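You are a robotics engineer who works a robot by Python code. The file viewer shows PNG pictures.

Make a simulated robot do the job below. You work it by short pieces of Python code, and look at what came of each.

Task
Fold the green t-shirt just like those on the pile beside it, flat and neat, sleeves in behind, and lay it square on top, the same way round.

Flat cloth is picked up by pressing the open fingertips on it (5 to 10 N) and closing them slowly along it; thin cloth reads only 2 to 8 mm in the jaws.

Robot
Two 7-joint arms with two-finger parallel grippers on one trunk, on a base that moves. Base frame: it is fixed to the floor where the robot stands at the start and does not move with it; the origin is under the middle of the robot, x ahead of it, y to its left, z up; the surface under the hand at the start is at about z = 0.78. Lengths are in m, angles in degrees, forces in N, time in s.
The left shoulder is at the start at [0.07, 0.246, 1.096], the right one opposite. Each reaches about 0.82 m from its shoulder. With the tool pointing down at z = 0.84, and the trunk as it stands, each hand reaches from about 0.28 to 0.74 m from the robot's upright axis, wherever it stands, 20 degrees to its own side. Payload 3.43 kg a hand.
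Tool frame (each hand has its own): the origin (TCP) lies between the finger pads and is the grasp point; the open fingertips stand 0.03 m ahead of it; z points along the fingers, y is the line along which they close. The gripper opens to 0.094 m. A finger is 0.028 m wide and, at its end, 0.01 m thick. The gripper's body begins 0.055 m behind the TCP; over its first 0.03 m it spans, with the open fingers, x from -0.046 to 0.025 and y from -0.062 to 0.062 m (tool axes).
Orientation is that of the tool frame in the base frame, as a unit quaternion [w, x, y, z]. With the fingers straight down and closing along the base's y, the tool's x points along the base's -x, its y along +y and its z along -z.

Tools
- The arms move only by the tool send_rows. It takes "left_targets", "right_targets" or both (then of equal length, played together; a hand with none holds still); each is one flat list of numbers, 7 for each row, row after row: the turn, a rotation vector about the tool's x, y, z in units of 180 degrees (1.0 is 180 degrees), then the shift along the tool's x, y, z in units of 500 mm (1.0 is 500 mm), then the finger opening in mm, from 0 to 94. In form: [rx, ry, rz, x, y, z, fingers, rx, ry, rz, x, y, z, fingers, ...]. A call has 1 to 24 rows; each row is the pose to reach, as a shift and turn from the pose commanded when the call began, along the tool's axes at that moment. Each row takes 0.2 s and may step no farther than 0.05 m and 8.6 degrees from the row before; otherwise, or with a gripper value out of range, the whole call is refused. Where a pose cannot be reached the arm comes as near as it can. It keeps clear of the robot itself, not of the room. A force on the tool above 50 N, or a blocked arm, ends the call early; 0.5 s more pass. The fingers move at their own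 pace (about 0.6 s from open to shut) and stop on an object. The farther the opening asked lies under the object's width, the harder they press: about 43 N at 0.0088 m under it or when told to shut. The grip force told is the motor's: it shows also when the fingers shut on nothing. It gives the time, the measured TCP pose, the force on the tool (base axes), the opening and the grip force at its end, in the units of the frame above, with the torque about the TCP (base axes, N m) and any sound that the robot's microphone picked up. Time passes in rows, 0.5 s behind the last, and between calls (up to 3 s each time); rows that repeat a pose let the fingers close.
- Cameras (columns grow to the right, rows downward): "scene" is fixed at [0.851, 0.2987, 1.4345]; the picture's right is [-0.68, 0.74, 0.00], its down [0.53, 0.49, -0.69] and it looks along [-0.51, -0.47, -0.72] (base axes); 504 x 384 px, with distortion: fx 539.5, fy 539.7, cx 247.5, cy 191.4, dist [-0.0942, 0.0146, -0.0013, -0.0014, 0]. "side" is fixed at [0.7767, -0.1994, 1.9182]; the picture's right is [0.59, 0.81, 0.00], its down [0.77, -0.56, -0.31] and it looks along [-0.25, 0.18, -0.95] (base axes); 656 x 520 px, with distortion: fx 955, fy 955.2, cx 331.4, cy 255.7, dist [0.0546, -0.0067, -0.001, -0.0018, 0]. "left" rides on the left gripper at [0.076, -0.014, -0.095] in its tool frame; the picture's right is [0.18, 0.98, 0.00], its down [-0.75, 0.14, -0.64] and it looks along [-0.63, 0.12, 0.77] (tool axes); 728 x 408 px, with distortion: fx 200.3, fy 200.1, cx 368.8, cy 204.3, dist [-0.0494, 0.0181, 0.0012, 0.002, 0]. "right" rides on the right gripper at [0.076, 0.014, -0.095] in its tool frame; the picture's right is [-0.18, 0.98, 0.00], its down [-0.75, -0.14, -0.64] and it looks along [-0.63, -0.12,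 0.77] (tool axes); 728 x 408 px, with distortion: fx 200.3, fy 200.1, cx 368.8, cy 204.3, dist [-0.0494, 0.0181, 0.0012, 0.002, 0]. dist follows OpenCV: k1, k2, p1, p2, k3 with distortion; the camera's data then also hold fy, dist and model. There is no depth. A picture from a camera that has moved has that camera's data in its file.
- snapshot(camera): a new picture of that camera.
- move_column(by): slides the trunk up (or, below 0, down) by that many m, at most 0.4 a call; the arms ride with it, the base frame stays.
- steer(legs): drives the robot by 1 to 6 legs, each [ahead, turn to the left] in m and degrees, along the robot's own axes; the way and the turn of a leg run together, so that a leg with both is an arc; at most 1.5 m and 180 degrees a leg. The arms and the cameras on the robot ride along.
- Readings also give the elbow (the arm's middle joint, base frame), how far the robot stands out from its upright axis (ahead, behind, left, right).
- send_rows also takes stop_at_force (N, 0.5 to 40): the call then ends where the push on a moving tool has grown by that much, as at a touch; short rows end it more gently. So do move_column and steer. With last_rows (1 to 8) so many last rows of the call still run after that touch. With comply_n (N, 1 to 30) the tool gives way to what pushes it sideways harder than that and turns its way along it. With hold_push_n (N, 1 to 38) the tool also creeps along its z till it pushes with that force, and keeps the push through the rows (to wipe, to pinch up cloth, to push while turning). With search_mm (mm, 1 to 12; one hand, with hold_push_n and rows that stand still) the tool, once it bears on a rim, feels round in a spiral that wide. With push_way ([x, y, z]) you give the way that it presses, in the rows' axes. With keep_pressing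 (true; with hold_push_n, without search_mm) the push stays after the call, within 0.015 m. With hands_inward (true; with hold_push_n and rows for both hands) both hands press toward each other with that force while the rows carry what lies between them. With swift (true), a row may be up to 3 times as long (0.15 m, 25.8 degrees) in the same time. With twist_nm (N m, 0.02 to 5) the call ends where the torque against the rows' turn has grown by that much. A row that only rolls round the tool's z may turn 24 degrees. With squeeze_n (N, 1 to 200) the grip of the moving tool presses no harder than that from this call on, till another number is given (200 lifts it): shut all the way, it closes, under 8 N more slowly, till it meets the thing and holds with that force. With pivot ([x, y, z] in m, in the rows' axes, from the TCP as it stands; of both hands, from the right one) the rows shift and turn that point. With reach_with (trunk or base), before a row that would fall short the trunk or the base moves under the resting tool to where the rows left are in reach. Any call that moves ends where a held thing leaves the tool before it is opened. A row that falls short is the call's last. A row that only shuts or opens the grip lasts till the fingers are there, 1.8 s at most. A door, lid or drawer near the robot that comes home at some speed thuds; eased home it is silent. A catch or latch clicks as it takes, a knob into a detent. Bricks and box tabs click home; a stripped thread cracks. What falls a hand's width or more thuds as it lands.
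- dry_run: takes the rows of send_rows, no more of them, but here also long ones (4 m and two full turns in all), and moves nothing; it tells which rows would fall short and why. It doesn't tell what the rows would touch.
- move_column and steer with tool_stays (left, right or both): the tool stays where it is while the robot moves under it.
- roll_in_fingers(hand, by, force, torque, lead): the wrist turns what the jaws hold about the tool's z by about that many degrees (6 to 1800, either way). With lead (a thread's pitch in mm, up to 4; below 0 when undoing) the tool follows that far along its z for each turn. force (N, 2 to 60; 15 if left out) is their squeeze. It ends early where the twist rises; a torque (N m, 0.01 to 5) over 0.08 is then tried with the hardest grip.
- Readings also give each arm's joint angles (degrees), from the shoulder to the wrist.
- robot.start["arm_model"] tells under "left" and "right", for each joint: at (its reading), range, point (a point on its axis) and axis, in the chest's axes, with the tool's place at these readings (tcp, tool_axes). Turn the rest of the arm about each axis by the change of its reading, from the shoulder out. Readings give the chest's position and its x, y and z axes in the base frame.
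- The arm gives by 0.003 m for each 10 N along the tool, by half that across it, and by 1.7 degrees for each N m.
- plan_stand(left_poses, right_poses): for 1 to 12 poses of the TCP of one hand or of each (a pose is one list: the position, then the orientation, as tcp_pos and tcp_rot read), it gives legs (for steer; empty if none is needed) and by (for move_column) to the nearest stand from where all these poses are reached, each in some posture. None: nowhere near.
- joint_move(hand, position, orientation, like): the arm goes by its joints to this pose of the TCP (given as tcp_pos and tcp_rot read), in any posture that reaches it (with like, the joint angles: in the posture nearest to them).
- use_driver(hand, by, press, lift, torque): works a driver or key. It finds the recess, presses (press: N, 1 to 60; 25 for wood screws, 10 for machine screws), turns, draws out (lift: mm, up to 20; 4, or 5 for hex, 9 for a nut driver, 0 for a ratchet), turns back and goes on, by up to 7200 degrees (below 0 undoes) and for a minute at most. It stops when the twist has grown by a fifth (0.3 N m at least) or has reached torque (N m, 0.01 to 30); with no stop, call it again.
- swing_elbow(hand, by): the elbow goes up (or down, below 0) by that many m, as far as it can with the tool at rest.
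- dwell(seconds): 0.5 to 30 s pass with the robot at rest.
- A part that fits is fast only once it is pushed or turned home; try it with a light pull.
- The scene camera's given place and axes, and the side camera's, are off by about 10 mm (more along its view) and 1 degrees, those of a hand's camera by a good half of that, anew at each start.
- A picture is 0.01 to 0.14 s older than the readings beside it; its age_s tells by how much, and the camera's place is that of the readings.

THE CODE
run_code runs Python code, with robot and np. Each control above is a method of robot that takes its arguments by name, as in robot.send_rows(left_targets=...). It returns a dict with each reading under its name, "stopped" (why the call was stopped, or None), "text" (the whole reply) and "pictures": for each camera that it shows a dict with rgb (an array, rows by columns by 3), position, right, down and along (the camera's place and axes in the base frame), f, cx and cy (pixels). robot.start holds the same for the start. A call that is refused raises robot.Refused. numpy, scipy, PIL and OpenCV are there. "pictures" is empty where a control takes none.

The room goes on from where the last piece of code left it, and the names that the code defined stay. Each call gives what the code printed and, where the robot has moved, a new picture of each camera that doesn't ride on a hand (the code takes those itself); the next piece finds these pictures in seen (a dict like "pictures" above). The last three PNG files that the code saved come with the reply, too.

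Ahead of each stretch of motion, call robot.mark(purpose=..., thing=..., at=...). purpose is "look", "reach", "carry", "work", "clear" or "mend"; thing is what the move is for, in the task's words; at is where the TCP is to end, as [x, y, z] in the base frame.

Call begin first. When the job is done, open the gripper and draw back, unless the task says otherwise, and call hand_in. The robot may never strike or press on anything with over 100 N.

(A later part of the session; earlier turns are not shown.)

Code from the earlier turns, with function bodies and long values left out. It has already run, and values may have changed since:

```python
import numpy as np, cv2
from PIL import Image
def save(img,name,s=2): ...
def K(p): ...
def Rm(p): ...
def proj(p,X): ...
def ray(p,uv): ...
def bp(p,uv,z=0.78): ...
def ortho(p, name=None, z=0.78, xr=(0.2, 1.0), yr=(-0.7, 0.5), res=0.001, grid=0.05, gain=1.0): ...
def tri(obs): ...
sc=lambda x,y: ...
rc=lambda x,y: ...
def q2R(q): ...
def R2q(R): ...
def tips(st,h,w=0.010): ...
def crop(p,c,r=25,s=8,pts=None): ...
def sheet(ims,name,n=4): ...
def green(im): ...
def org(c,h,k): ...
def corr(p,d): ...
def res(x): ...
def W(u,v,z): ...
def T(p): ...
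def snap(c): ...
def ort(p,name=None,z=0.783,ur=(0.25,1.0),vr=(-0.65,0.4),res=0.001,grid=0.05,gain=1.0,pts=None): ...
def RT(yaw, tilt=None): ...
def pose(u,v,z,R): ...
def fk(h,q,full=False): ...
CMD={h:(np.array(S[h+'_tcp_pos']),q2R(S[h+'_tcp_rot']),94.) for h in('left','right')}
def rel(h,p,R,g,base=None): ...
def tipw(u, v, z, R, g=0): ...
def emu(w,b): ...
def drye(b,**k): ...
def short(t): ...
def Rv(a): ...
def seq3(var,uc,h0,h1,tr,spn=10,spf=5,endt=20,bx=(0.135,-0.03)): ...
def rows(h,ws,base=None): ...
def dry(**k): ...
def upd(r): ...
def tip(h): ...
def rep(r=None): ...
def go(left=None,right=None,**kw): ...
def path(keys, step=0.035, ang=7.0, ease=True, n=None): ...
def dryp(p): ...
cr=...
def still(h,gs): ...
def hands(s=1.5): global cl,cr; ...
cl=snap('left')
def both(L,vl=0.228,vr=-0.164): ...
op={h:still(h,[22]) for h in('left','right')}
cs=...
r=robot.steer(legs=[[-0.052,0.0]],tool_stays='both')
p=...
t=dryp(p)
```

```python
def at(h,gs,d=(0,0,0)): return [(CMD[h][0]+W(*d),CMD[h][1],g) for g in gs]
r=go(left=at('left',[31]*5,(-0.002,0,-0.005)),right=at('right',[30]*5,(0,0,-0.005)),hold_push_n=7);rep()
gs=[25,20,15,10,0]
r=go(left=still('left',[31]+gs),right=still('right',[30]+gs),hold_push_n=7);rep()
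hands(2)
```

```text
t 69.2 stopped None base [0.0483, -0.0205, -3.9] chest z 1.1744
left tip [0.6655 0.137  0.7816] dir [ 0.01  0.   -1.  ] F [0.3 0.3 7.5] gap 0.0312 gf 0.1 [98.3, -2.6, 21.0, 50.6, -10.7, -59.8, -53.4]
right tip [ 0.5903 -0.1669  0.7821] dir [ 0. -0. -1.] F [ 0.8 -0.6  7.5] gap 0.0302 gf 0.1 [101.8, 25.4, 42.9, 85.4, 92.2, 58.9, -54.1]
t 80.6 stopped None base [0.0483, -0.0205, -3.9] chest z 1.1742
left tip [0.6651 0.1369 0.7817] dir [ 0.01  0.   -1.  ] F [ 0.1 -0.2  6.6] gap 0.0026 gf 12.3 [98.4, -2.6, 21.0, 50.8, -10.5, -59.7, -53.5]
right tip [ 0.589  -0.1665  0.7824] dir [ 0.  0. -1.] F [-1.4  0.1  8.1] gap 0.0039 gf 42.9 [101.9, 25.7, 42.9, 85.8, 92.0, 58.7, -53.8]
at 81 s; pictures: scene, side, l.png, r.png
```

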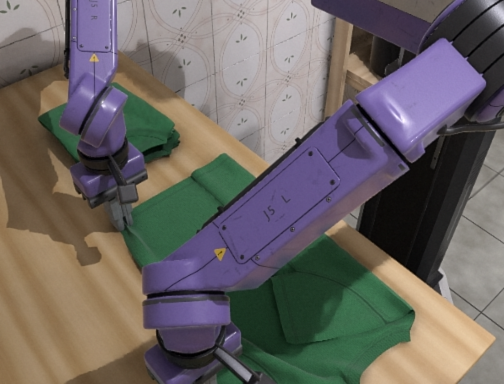

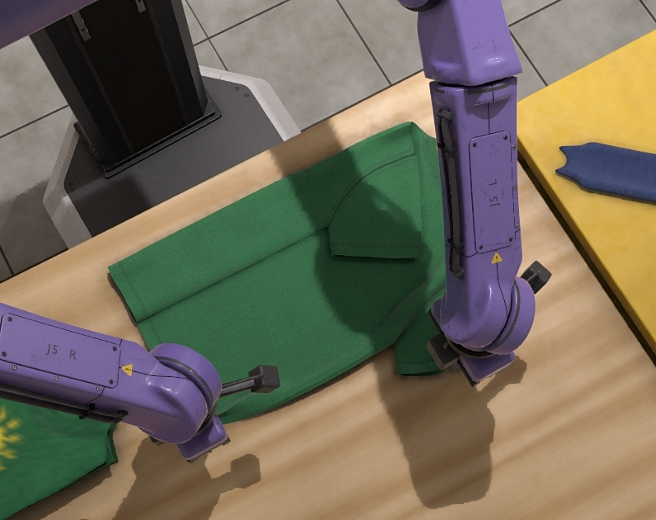

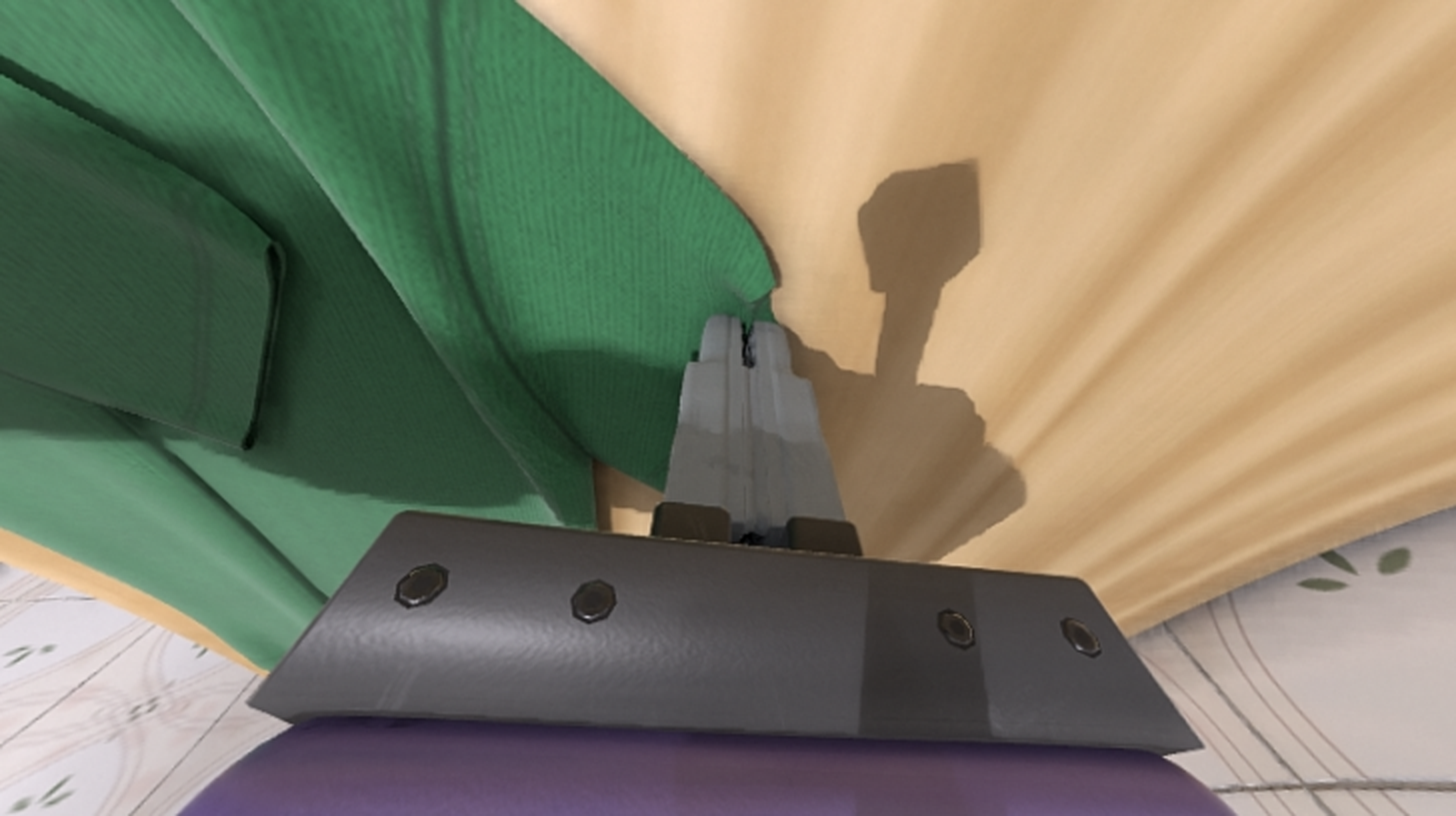

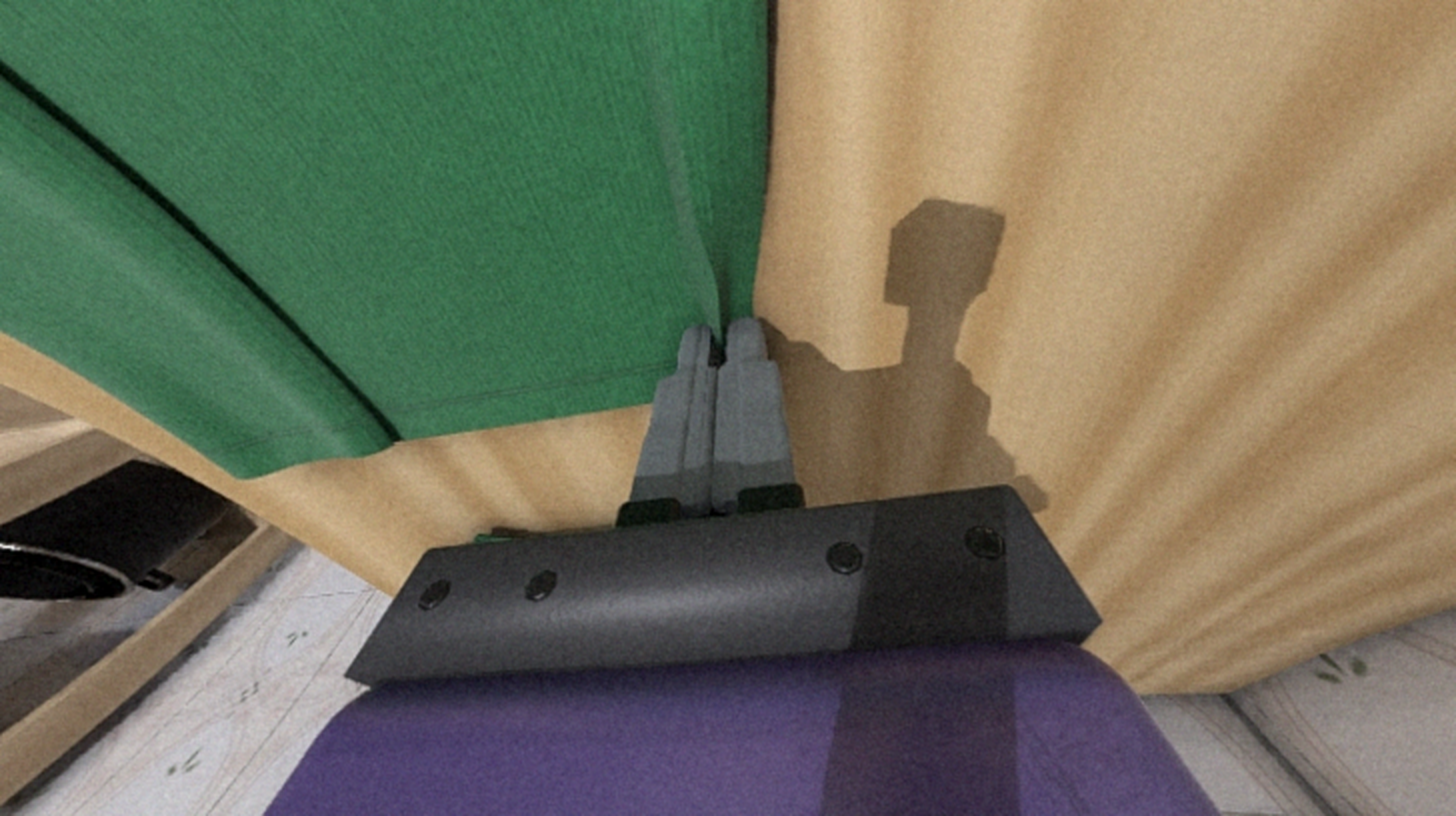

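```python
cs=snap('side');print(T(bp(cs,[(108,266),(412,121),(260,190)],0.79)))
Rt=lambda t:RT(90,(0,-t,0))
p=path({'left':[((0.663,0.137,0.793),Rt(0),0),((0.635,0.141,0.86),Rt(6),0),((0.56,0.146,0.905),Rt(18),0)],'right':[((0.588,-0.167,0.792),Rt(0),0),((0.576,-0.167,0.812),Rt(6),0),((0.55,-0.167,0.826),Rt(18),0)]},step=0.016)
t=dryp(p);print(short(t))
if t.startswith('every'):
    robot.mark(purpose='work',thing='green t-shirt',at=list(map(float,W(0.395,0.148,0.828))))
    go(**p);rep();hands(1.5)
    cs=snap('side');ort(cs,'o1.png',ur=(0.3,0.75),vr=(-0.3,0.35),res=0.0006,gain=1.3)
```

```text
[[ 0.36641797 -0.17841722  0.79      ]
 [ 0.37912323  0.24142555  0.79      ]
 [ 0.36823127  0.02814286  0.79      ]]
every row is in reach
t 83.7 stopped None base [0.0483, -0.0205, -3.9] chest z 1.1742
left tip [0.561  0.1464 0.9018] dir [ 0.3   0.   -0.95] F [ 0.4 -0.4 -0.3] gap 0.0026 gf 12.5 [142.7, -5.9, 13.8, 112.2, -25.2, -17.0, -46.8]
right tip [ 0.5508 -0.1677  0.8222] dir [ 0.31  0.   -0.95] F [0.3 0.7 0.7] gap 0.0039 gf 43.3 [116.2, 31.5, 34.8, 114.5, 58.6, 48.7, -12.7]
at 84 s; pictures: scene, side, l.png, r.png, o1.png
```

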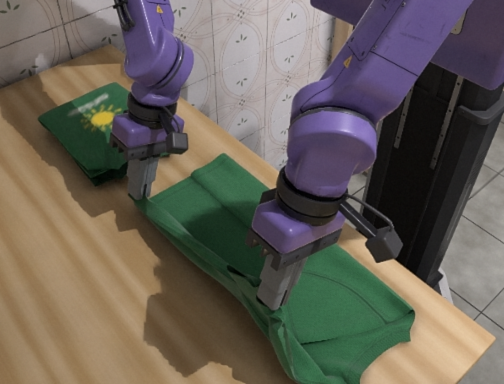

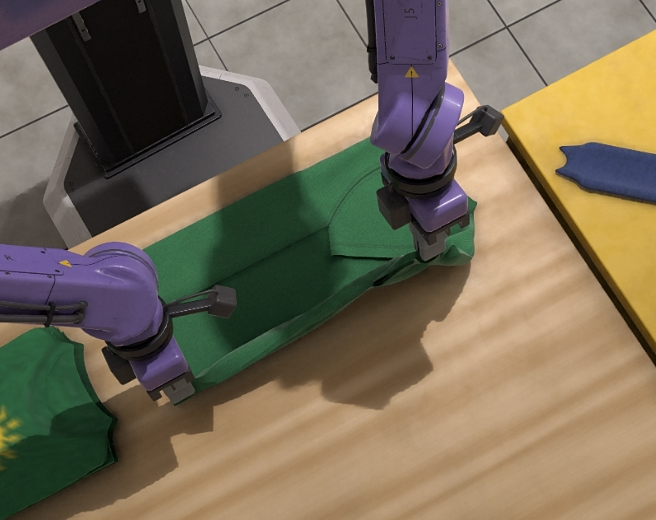

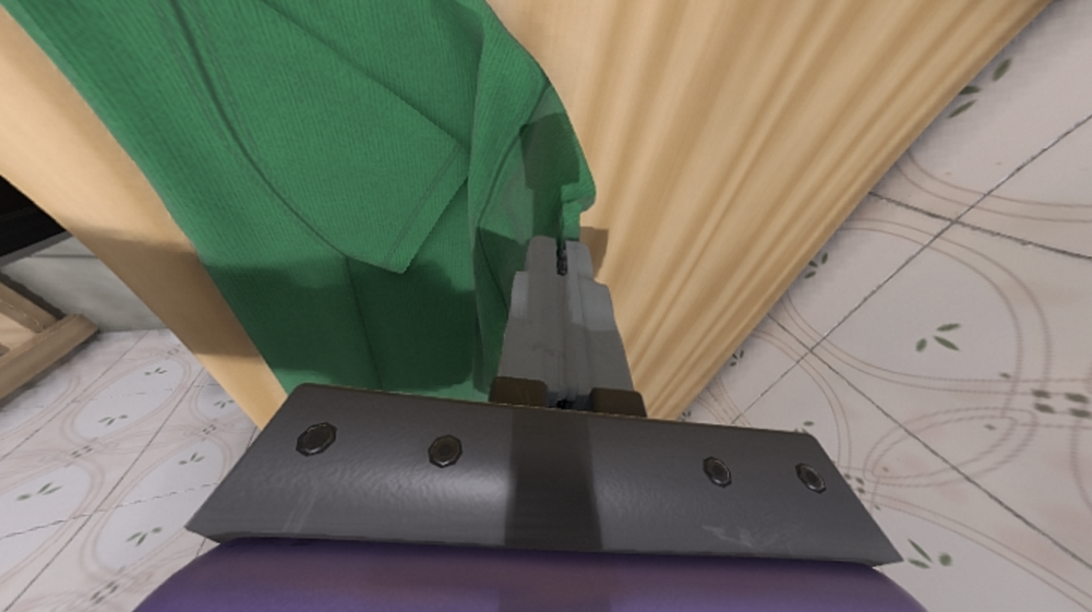

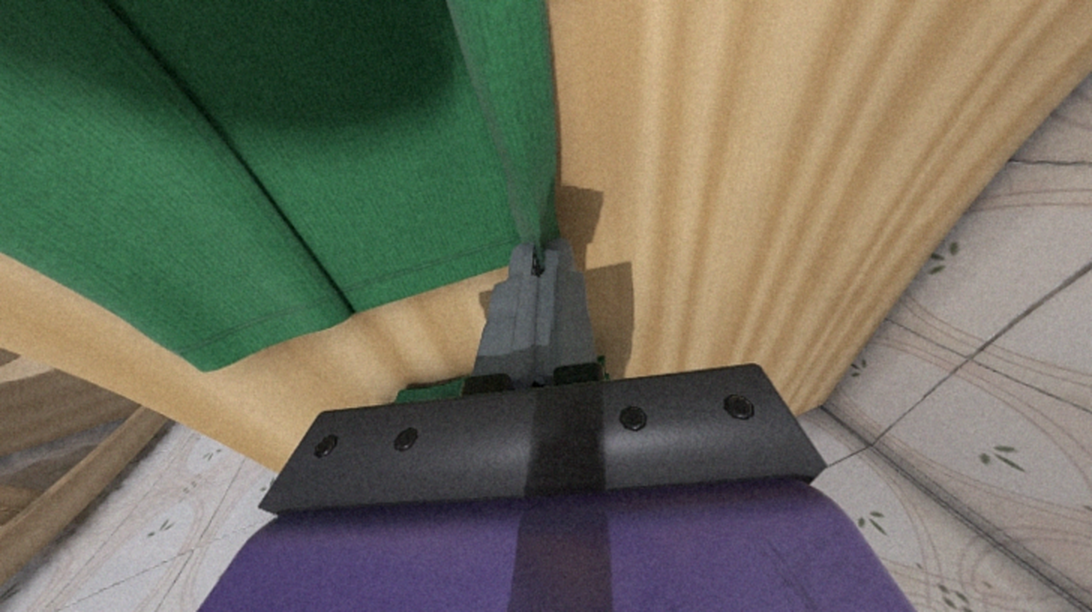

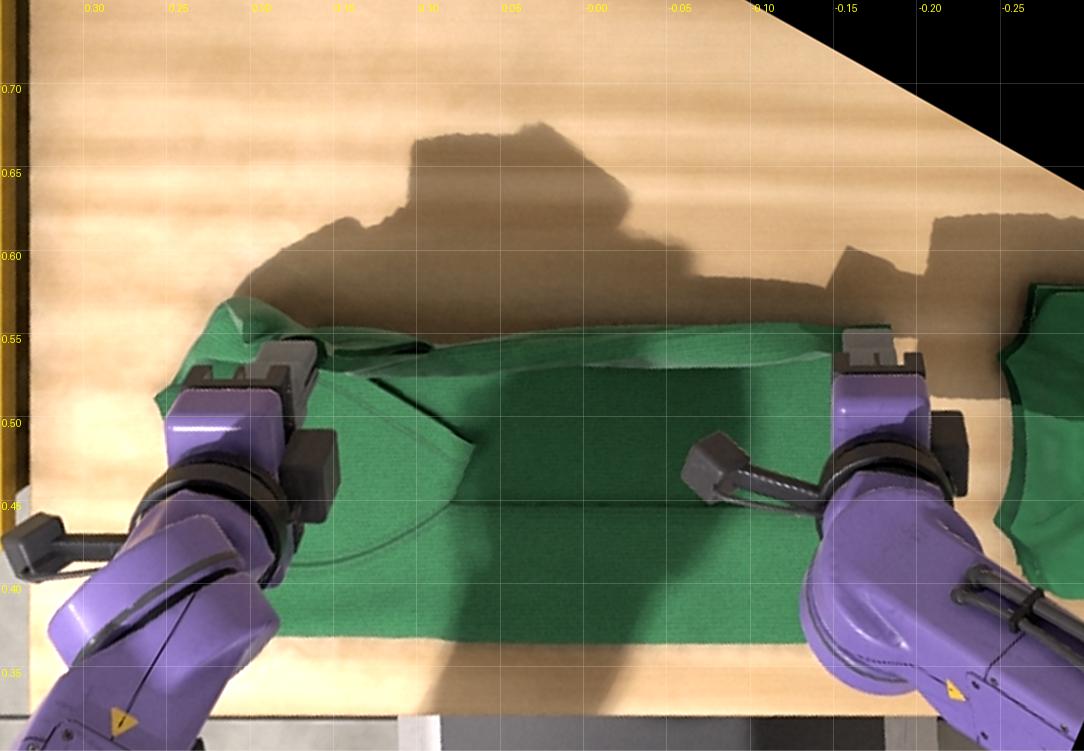

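```python
p=path({'left':[((0.49,0.150,0.893),Rt(29),0),((0.435,0.153,0.848),Rt(40),0),((0.416,0.153,0.815),Rt(45),0)],'right':[((0.528,-0.168,0.822),Rt(29),0),((0.508,-0.168,0.812),Rt(40),0),((0.501,-0.168,0.805),Rt(45),0)]},step=0.016,ang=4)
t=dryp(p);print(short(t))
if t.startswith('every'):
    go(**p);rep();hands(1.5)
    cs=snap('side');ort(cs,'o1.png',z=0.79,ur=(0.3,0.7),vr=(-0.25,0.32),res=0.0005,gain=1.3)
```

```text
every row is in reach
t 87.9 stopped None base [0.0483, -0.0205, -3.9] chest z 1.174
left tip [0.4151 0.1526 0.814 ] dir [ 0.71 -0.01 -0.71] F [ 1.3 -0.2  0.3] gap 0.0026 gf 11.8 [118.5, -11.3, 17.1, 141.5, -5.2, 83.0, -116.7]
right tip [ 0.5004 -0.1676  0.8057] dir [ 0.7   0.   -0.71] F [-1.   1.1  1.4] gap 0.0039 gf 43.6 [107.5, 26.5, 27.3, 131.2, -7.1, 80.2, 27.5]
at 89 s; pictures: scene, side, l.png, r.png, o1.png
```

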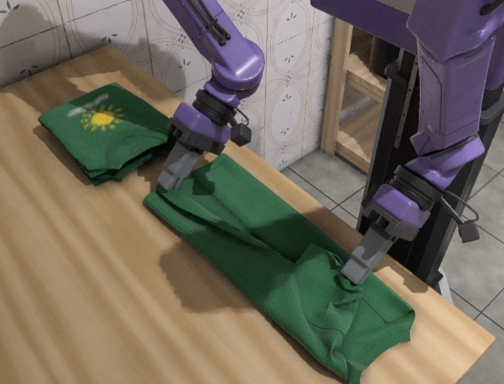

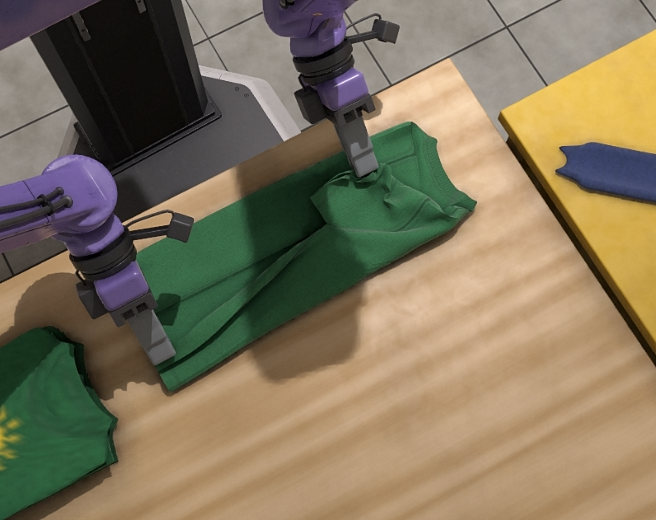

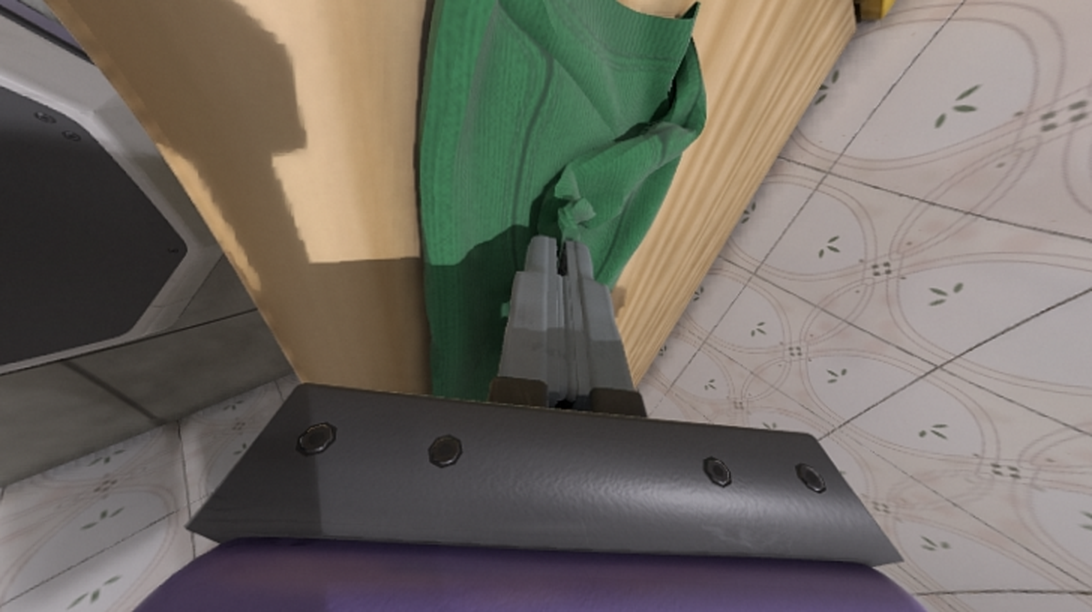

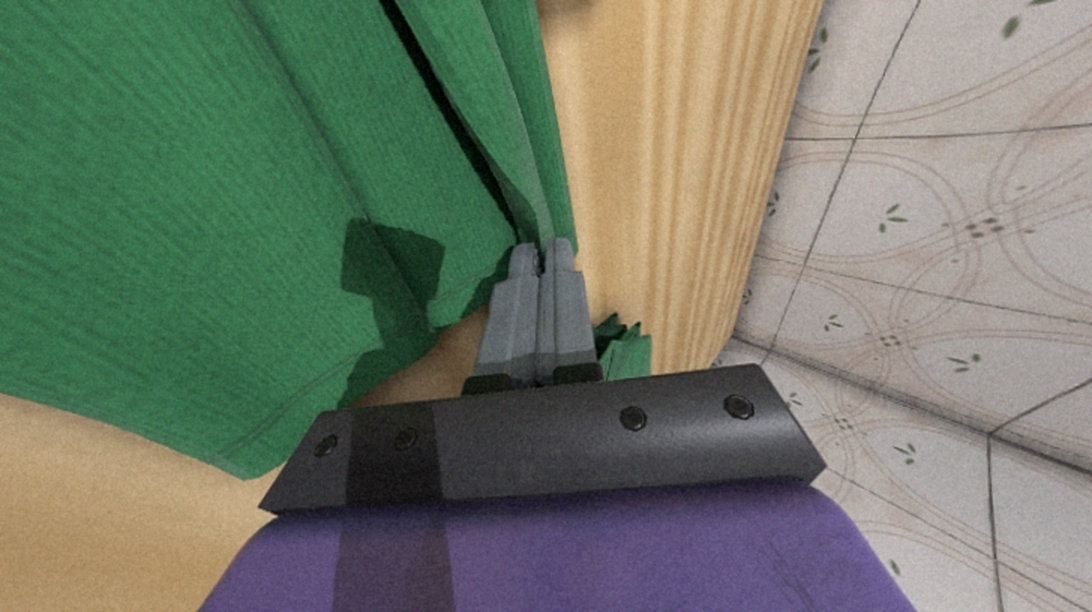

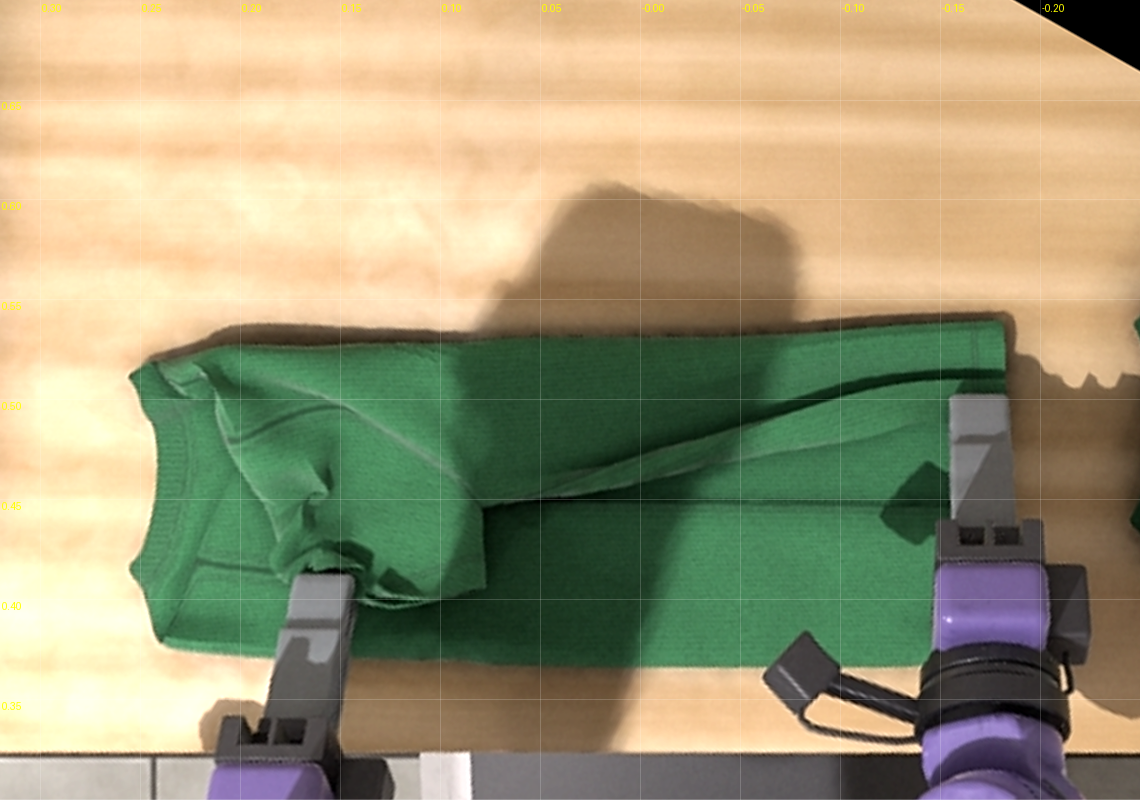

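```python
sc_=snap('scene')
def g_(p,gain): q=dict(p);q['rgb']=np.clip(p['rgb']*gain,0,255).astype(np.uint8);return q
sheet([crop(g_(cs,1.6),(400,195),r=85,s=4),crop(g_(sc_,1.7),(345,305),r=85,s=4)],'o1.png',2)
crop(g_(cl,1.3),(400,110),r=100,s=5).save('o2.png')
```

```text
at 92 s; pictures: o1.png, o2.png
```

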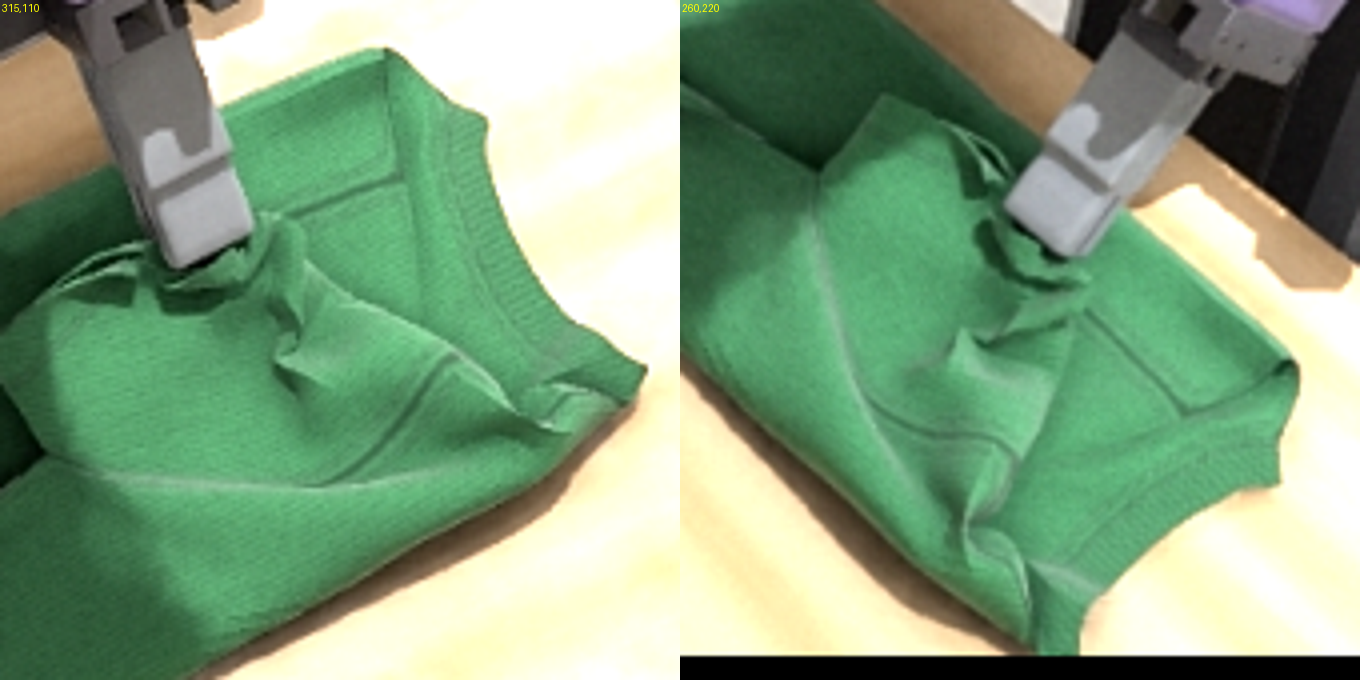

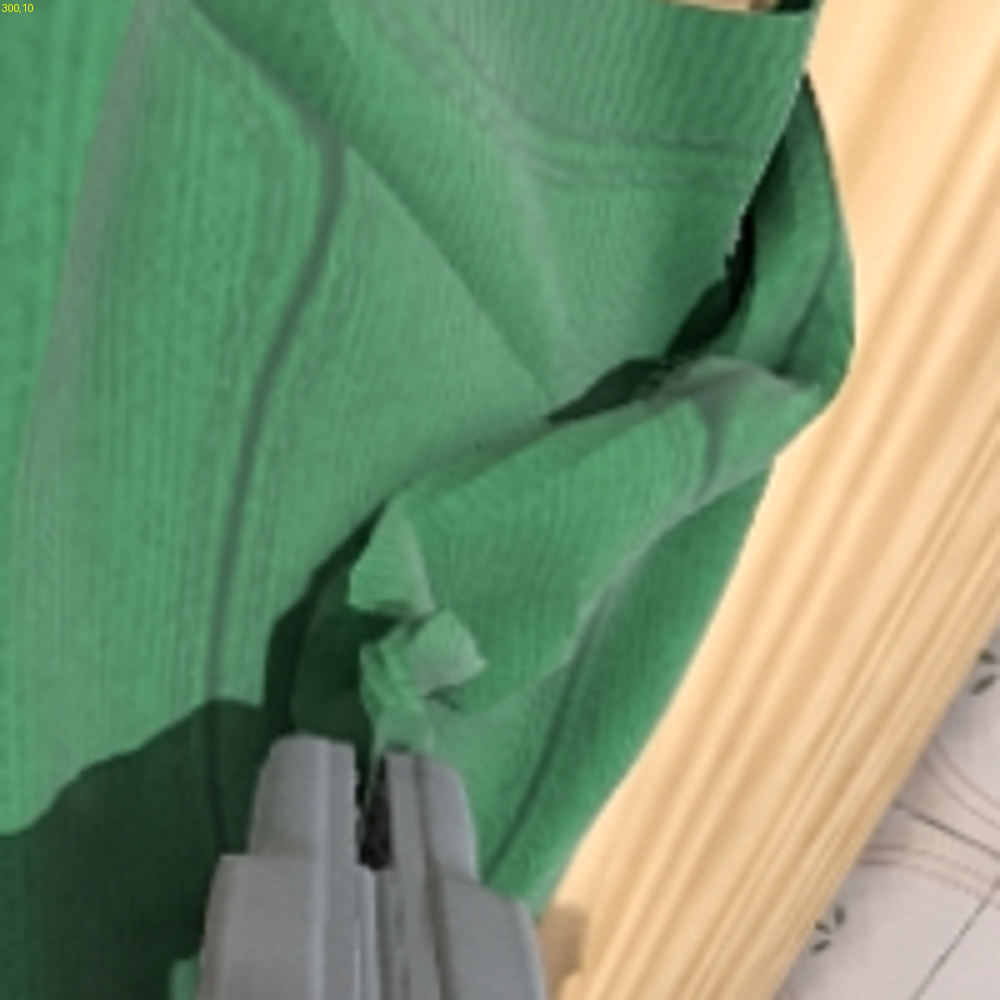

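```python
p=path({'left':[((0.46,0.150,0.88),Rt(33),0),((0.55,0.147,0.918),Rt(18),0),((0.638,0.143,0.878),Rt(5),0)],'right':[((0.515,-0.168,0.82),Rt(33),0),((0.545,-0.168,0.828),Rt(18),0),((0.572,-0.168,0.814),Rt(5),0)]},step=0.02,ang=5)
t=dryp(p);print(short(t))
if t.startswith('every'):
    robot.mark(purpose='mend',thing='green t-shirt',at=list(map(float,p['left'][-1][0])))
    go(**p);rep();hands(1.5)
    cs=snap('side');ort(cs,'o1.png',z=0.79,ur=(0.3,0.7),vr=(-0.25,0.32),res=0.0005,gain=1.3)
```

```text
L:9:the arm would meet the robot's body; short by 0.015 m and 2.0 degrees
at 95 s; pictures: scene, side
```

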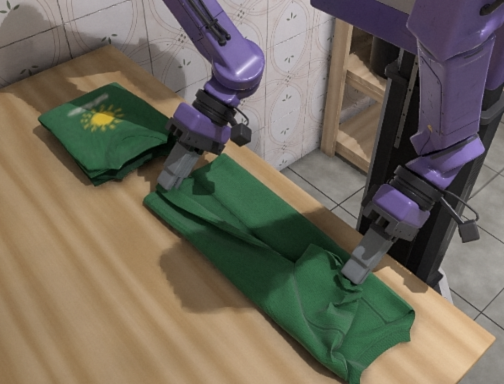

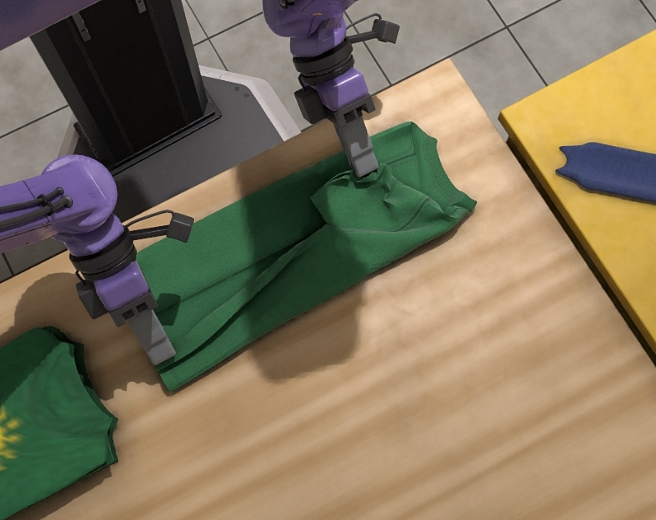

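```python
cands={}
for t1,t2,t3 in [(29,18,5),(25,12,3),(38,30,15),(40,35,25),(20,8,0),(42,42,35)]:
    p=path({'left':[((0.47,0.150,0.88),Rt(t1),0),((0.55,0.147,0.915),Rt(t2),0),((0.638,0.143,0.878),Rt(t3),0)],'right':[((0.515,-0.168,0.82),Rt(33),0),((0.545,-0.168,0.828),Rt(20),0),((0.572,-0.168,0.814),Rt(10),0)]},step=0.02,ang=5)
    cands[(t1,t2,t3)]=p;print(t1,t2,t3,len(p['left']),short(dryp(p)))
```

```text
29 18 5 16 L:9:the arm would meet the robot's body; short by 0.02 m and 2.0 degrees
25 12 3 16 L:8:the arm would meet the robot's body; short by 0.02 m and 3.0 degrees
38 30 15 16 every row is in reach
40 35 25 16 L:14, 15, 16:joint 7 at its end (1 is at the shoulder); short by 0.011 m and 2.0 degrees
20 8 0 17 L:8:the arm would meet the robot's body; short by 0.02 m and 3.0 degrees
42 42 35 16 every row is in reach
at 98 s; pictures: scene, side
```

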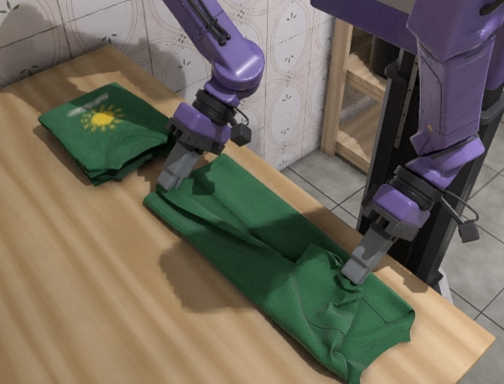

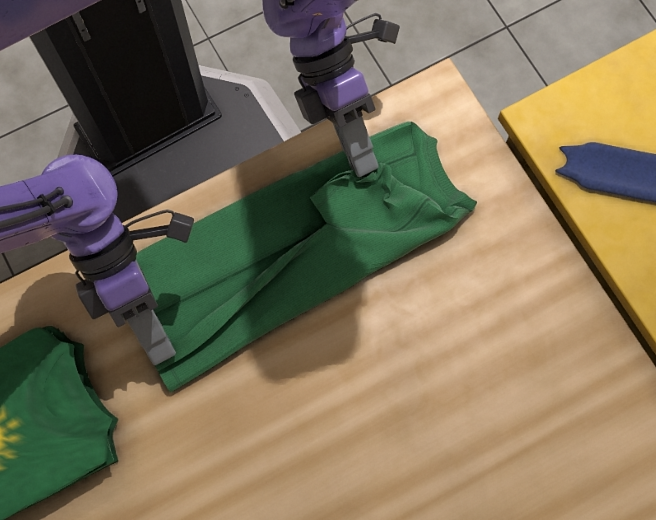

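```python
p=path({'left':[((0.47,0.150,0.88),Rt(44),0),((0.55,0.147,0.915),Rt(44),0),((0.636,0.143,0.876),Rt(42),0)],'right':[((0.515,-0.168,0.82),Rt(36),0),((0.545,-0.168,0.828),Rt(26),0),((0.570,-0.168,0.814),Rt(18),0)]},step=0.02,ang=5)
t=dryp(p);print(short(t))
if t.startswith('every'):
    robot.mark(purpose='mend',thing='green t-shirt',at=list(map(float,p['left'][-1][0])))
    go(**p);rep();hands(1.5)
    cs=snap('side');ort(cs,'o1.png',z=0.79,ur=(0.3,0.7),vr=(-0.25,0.32),res=0.0005,gain=1.3)
```

```text
every row is in reach
t 105.2 stopped None base [0.0483, -0.0205, -3.9] chest z 1.1749
left tip [0.6368 0.1437 0.876 ] dir [ 0.67  0.01 -0.74] F [ 0.6 -0.1  0.1] gap 0.0026 gf 12.4 [129.1, -1.8, 16.3, 108.9, 27.9, 30.6, -131.5]
right tip [ 0.5706 -0.1677  0.8139] dir [ 0.31  0.   -0.95] F [-0.4 -0.   1.4] gap 0.0039 gf 42.7 [114.6, 28.8, 34.2, 109.5, 62.2, 46.2, -14.2]
at 105 s; pictures: scene, side, l.png, r.png, o1.png
```

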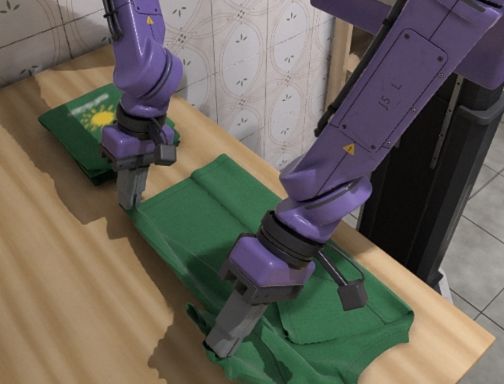

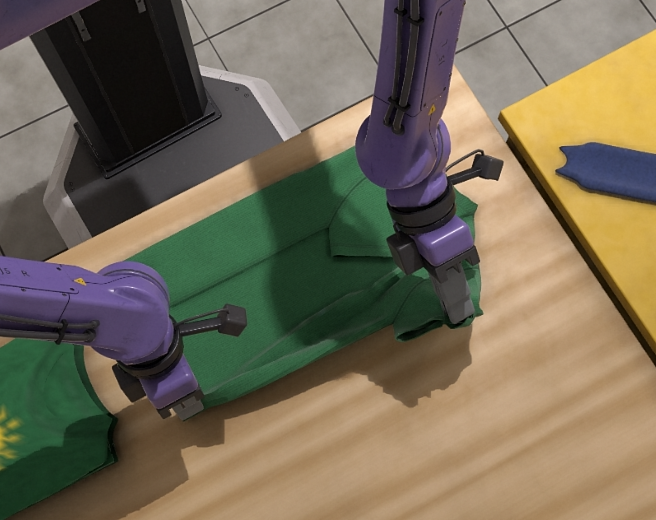

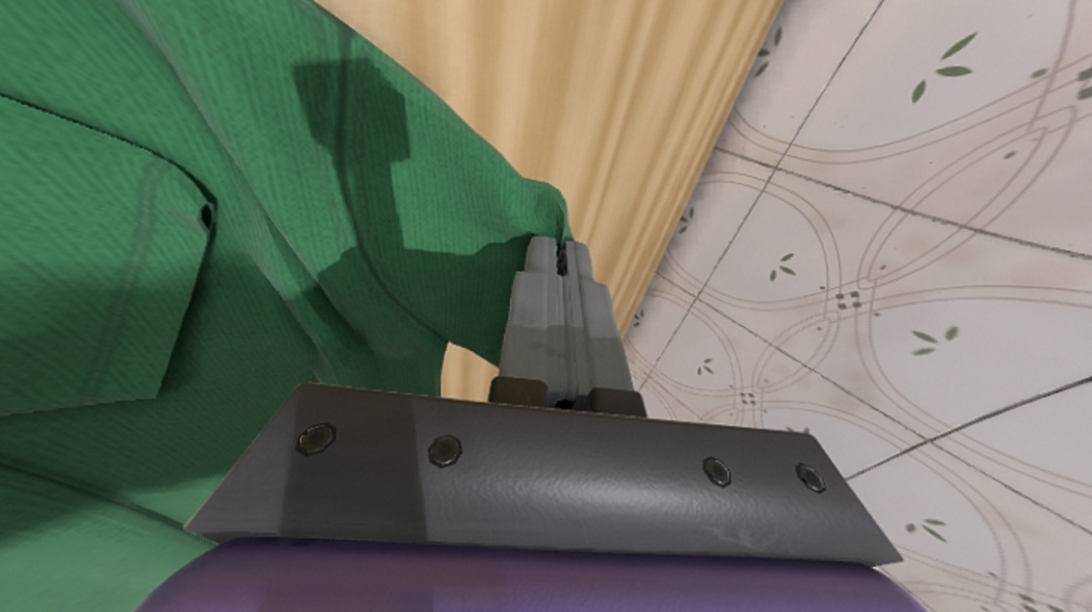

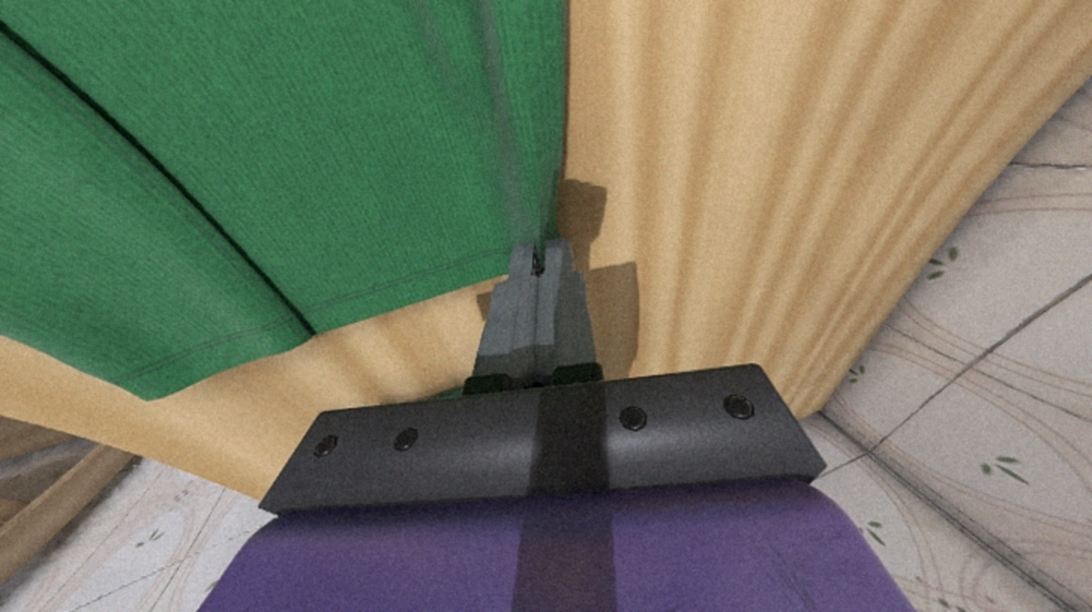

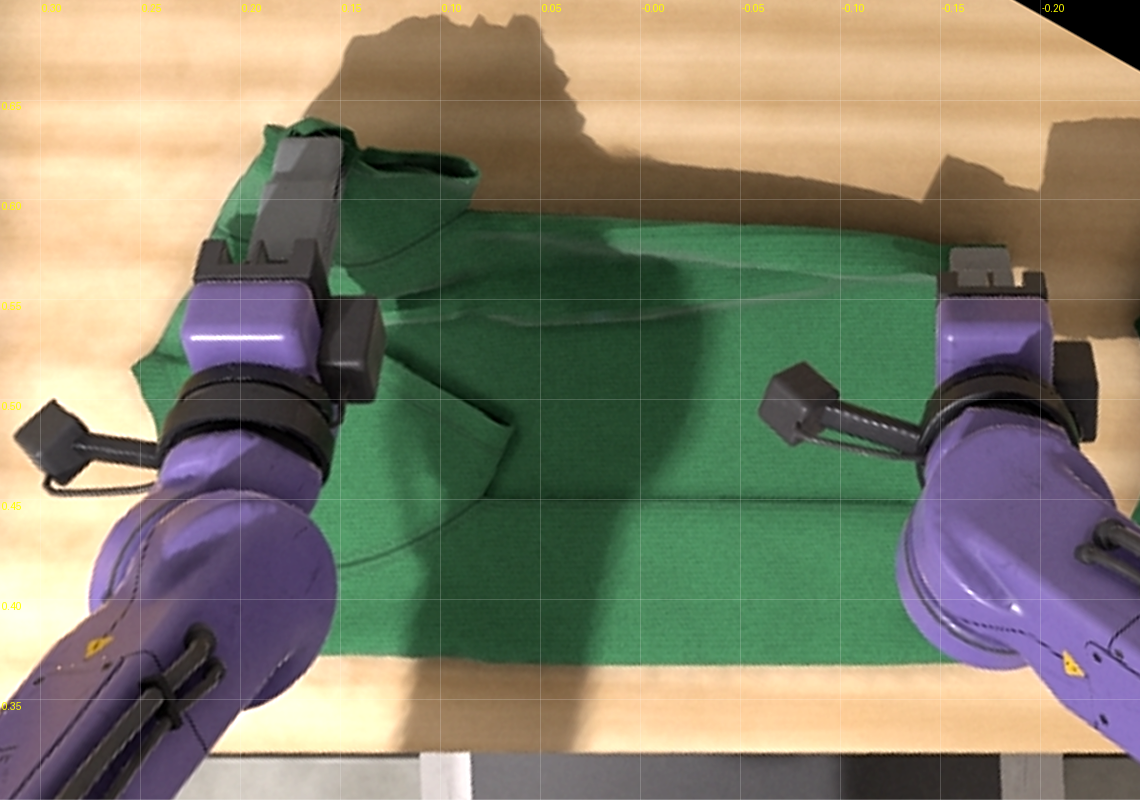

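```python
p=path({'left':[((0.657,0.145,0.878),Rt(42),0)],'right':[((0.581,-0.169,0.812),Rt(16),0)]},step=0.008,ang=5,ease=False)
t=dryp(p);print(short(t))
if t.startswith('every'):
    robot.mark(purpose='mend',thing='green t-shirt',at=list(map(float,p['left'][-1][0])))
    go(**p);rep();hands(1.5)
    cs=snap('side');ort(cs,'o1.png',z=0.79,ur=(0.3,0.7),vr=(-0.25,0.32),res=0.0005,gain=1.3)
```

```text
every row is in reach
t 106.5 stopped None base [0.0483, -0.0205, -3.9] chest z 1.1748
left tip [0.6571 0.1449 0.8785] dir [ 0.67 -0.   -0.75] F [ 0.6  0.1 -0.4] gap 0.0026 gf 12.4 [128.1, -2.4, 15.1, 104.5, 30.4, 25.9, -132.0]
right tip [ 0.5812 -0.1697  0.8121] dir [ 0.28 -0.   -0.96] F [-0.2  0.8  1.3] gap 0.0039 gf 42.7 [113.5, 28.4, 35.0, 105.6, 68.5, 46.1, -21.0]
at 107 s; pictures: scene, side, l.png, r.png, o1.png
```

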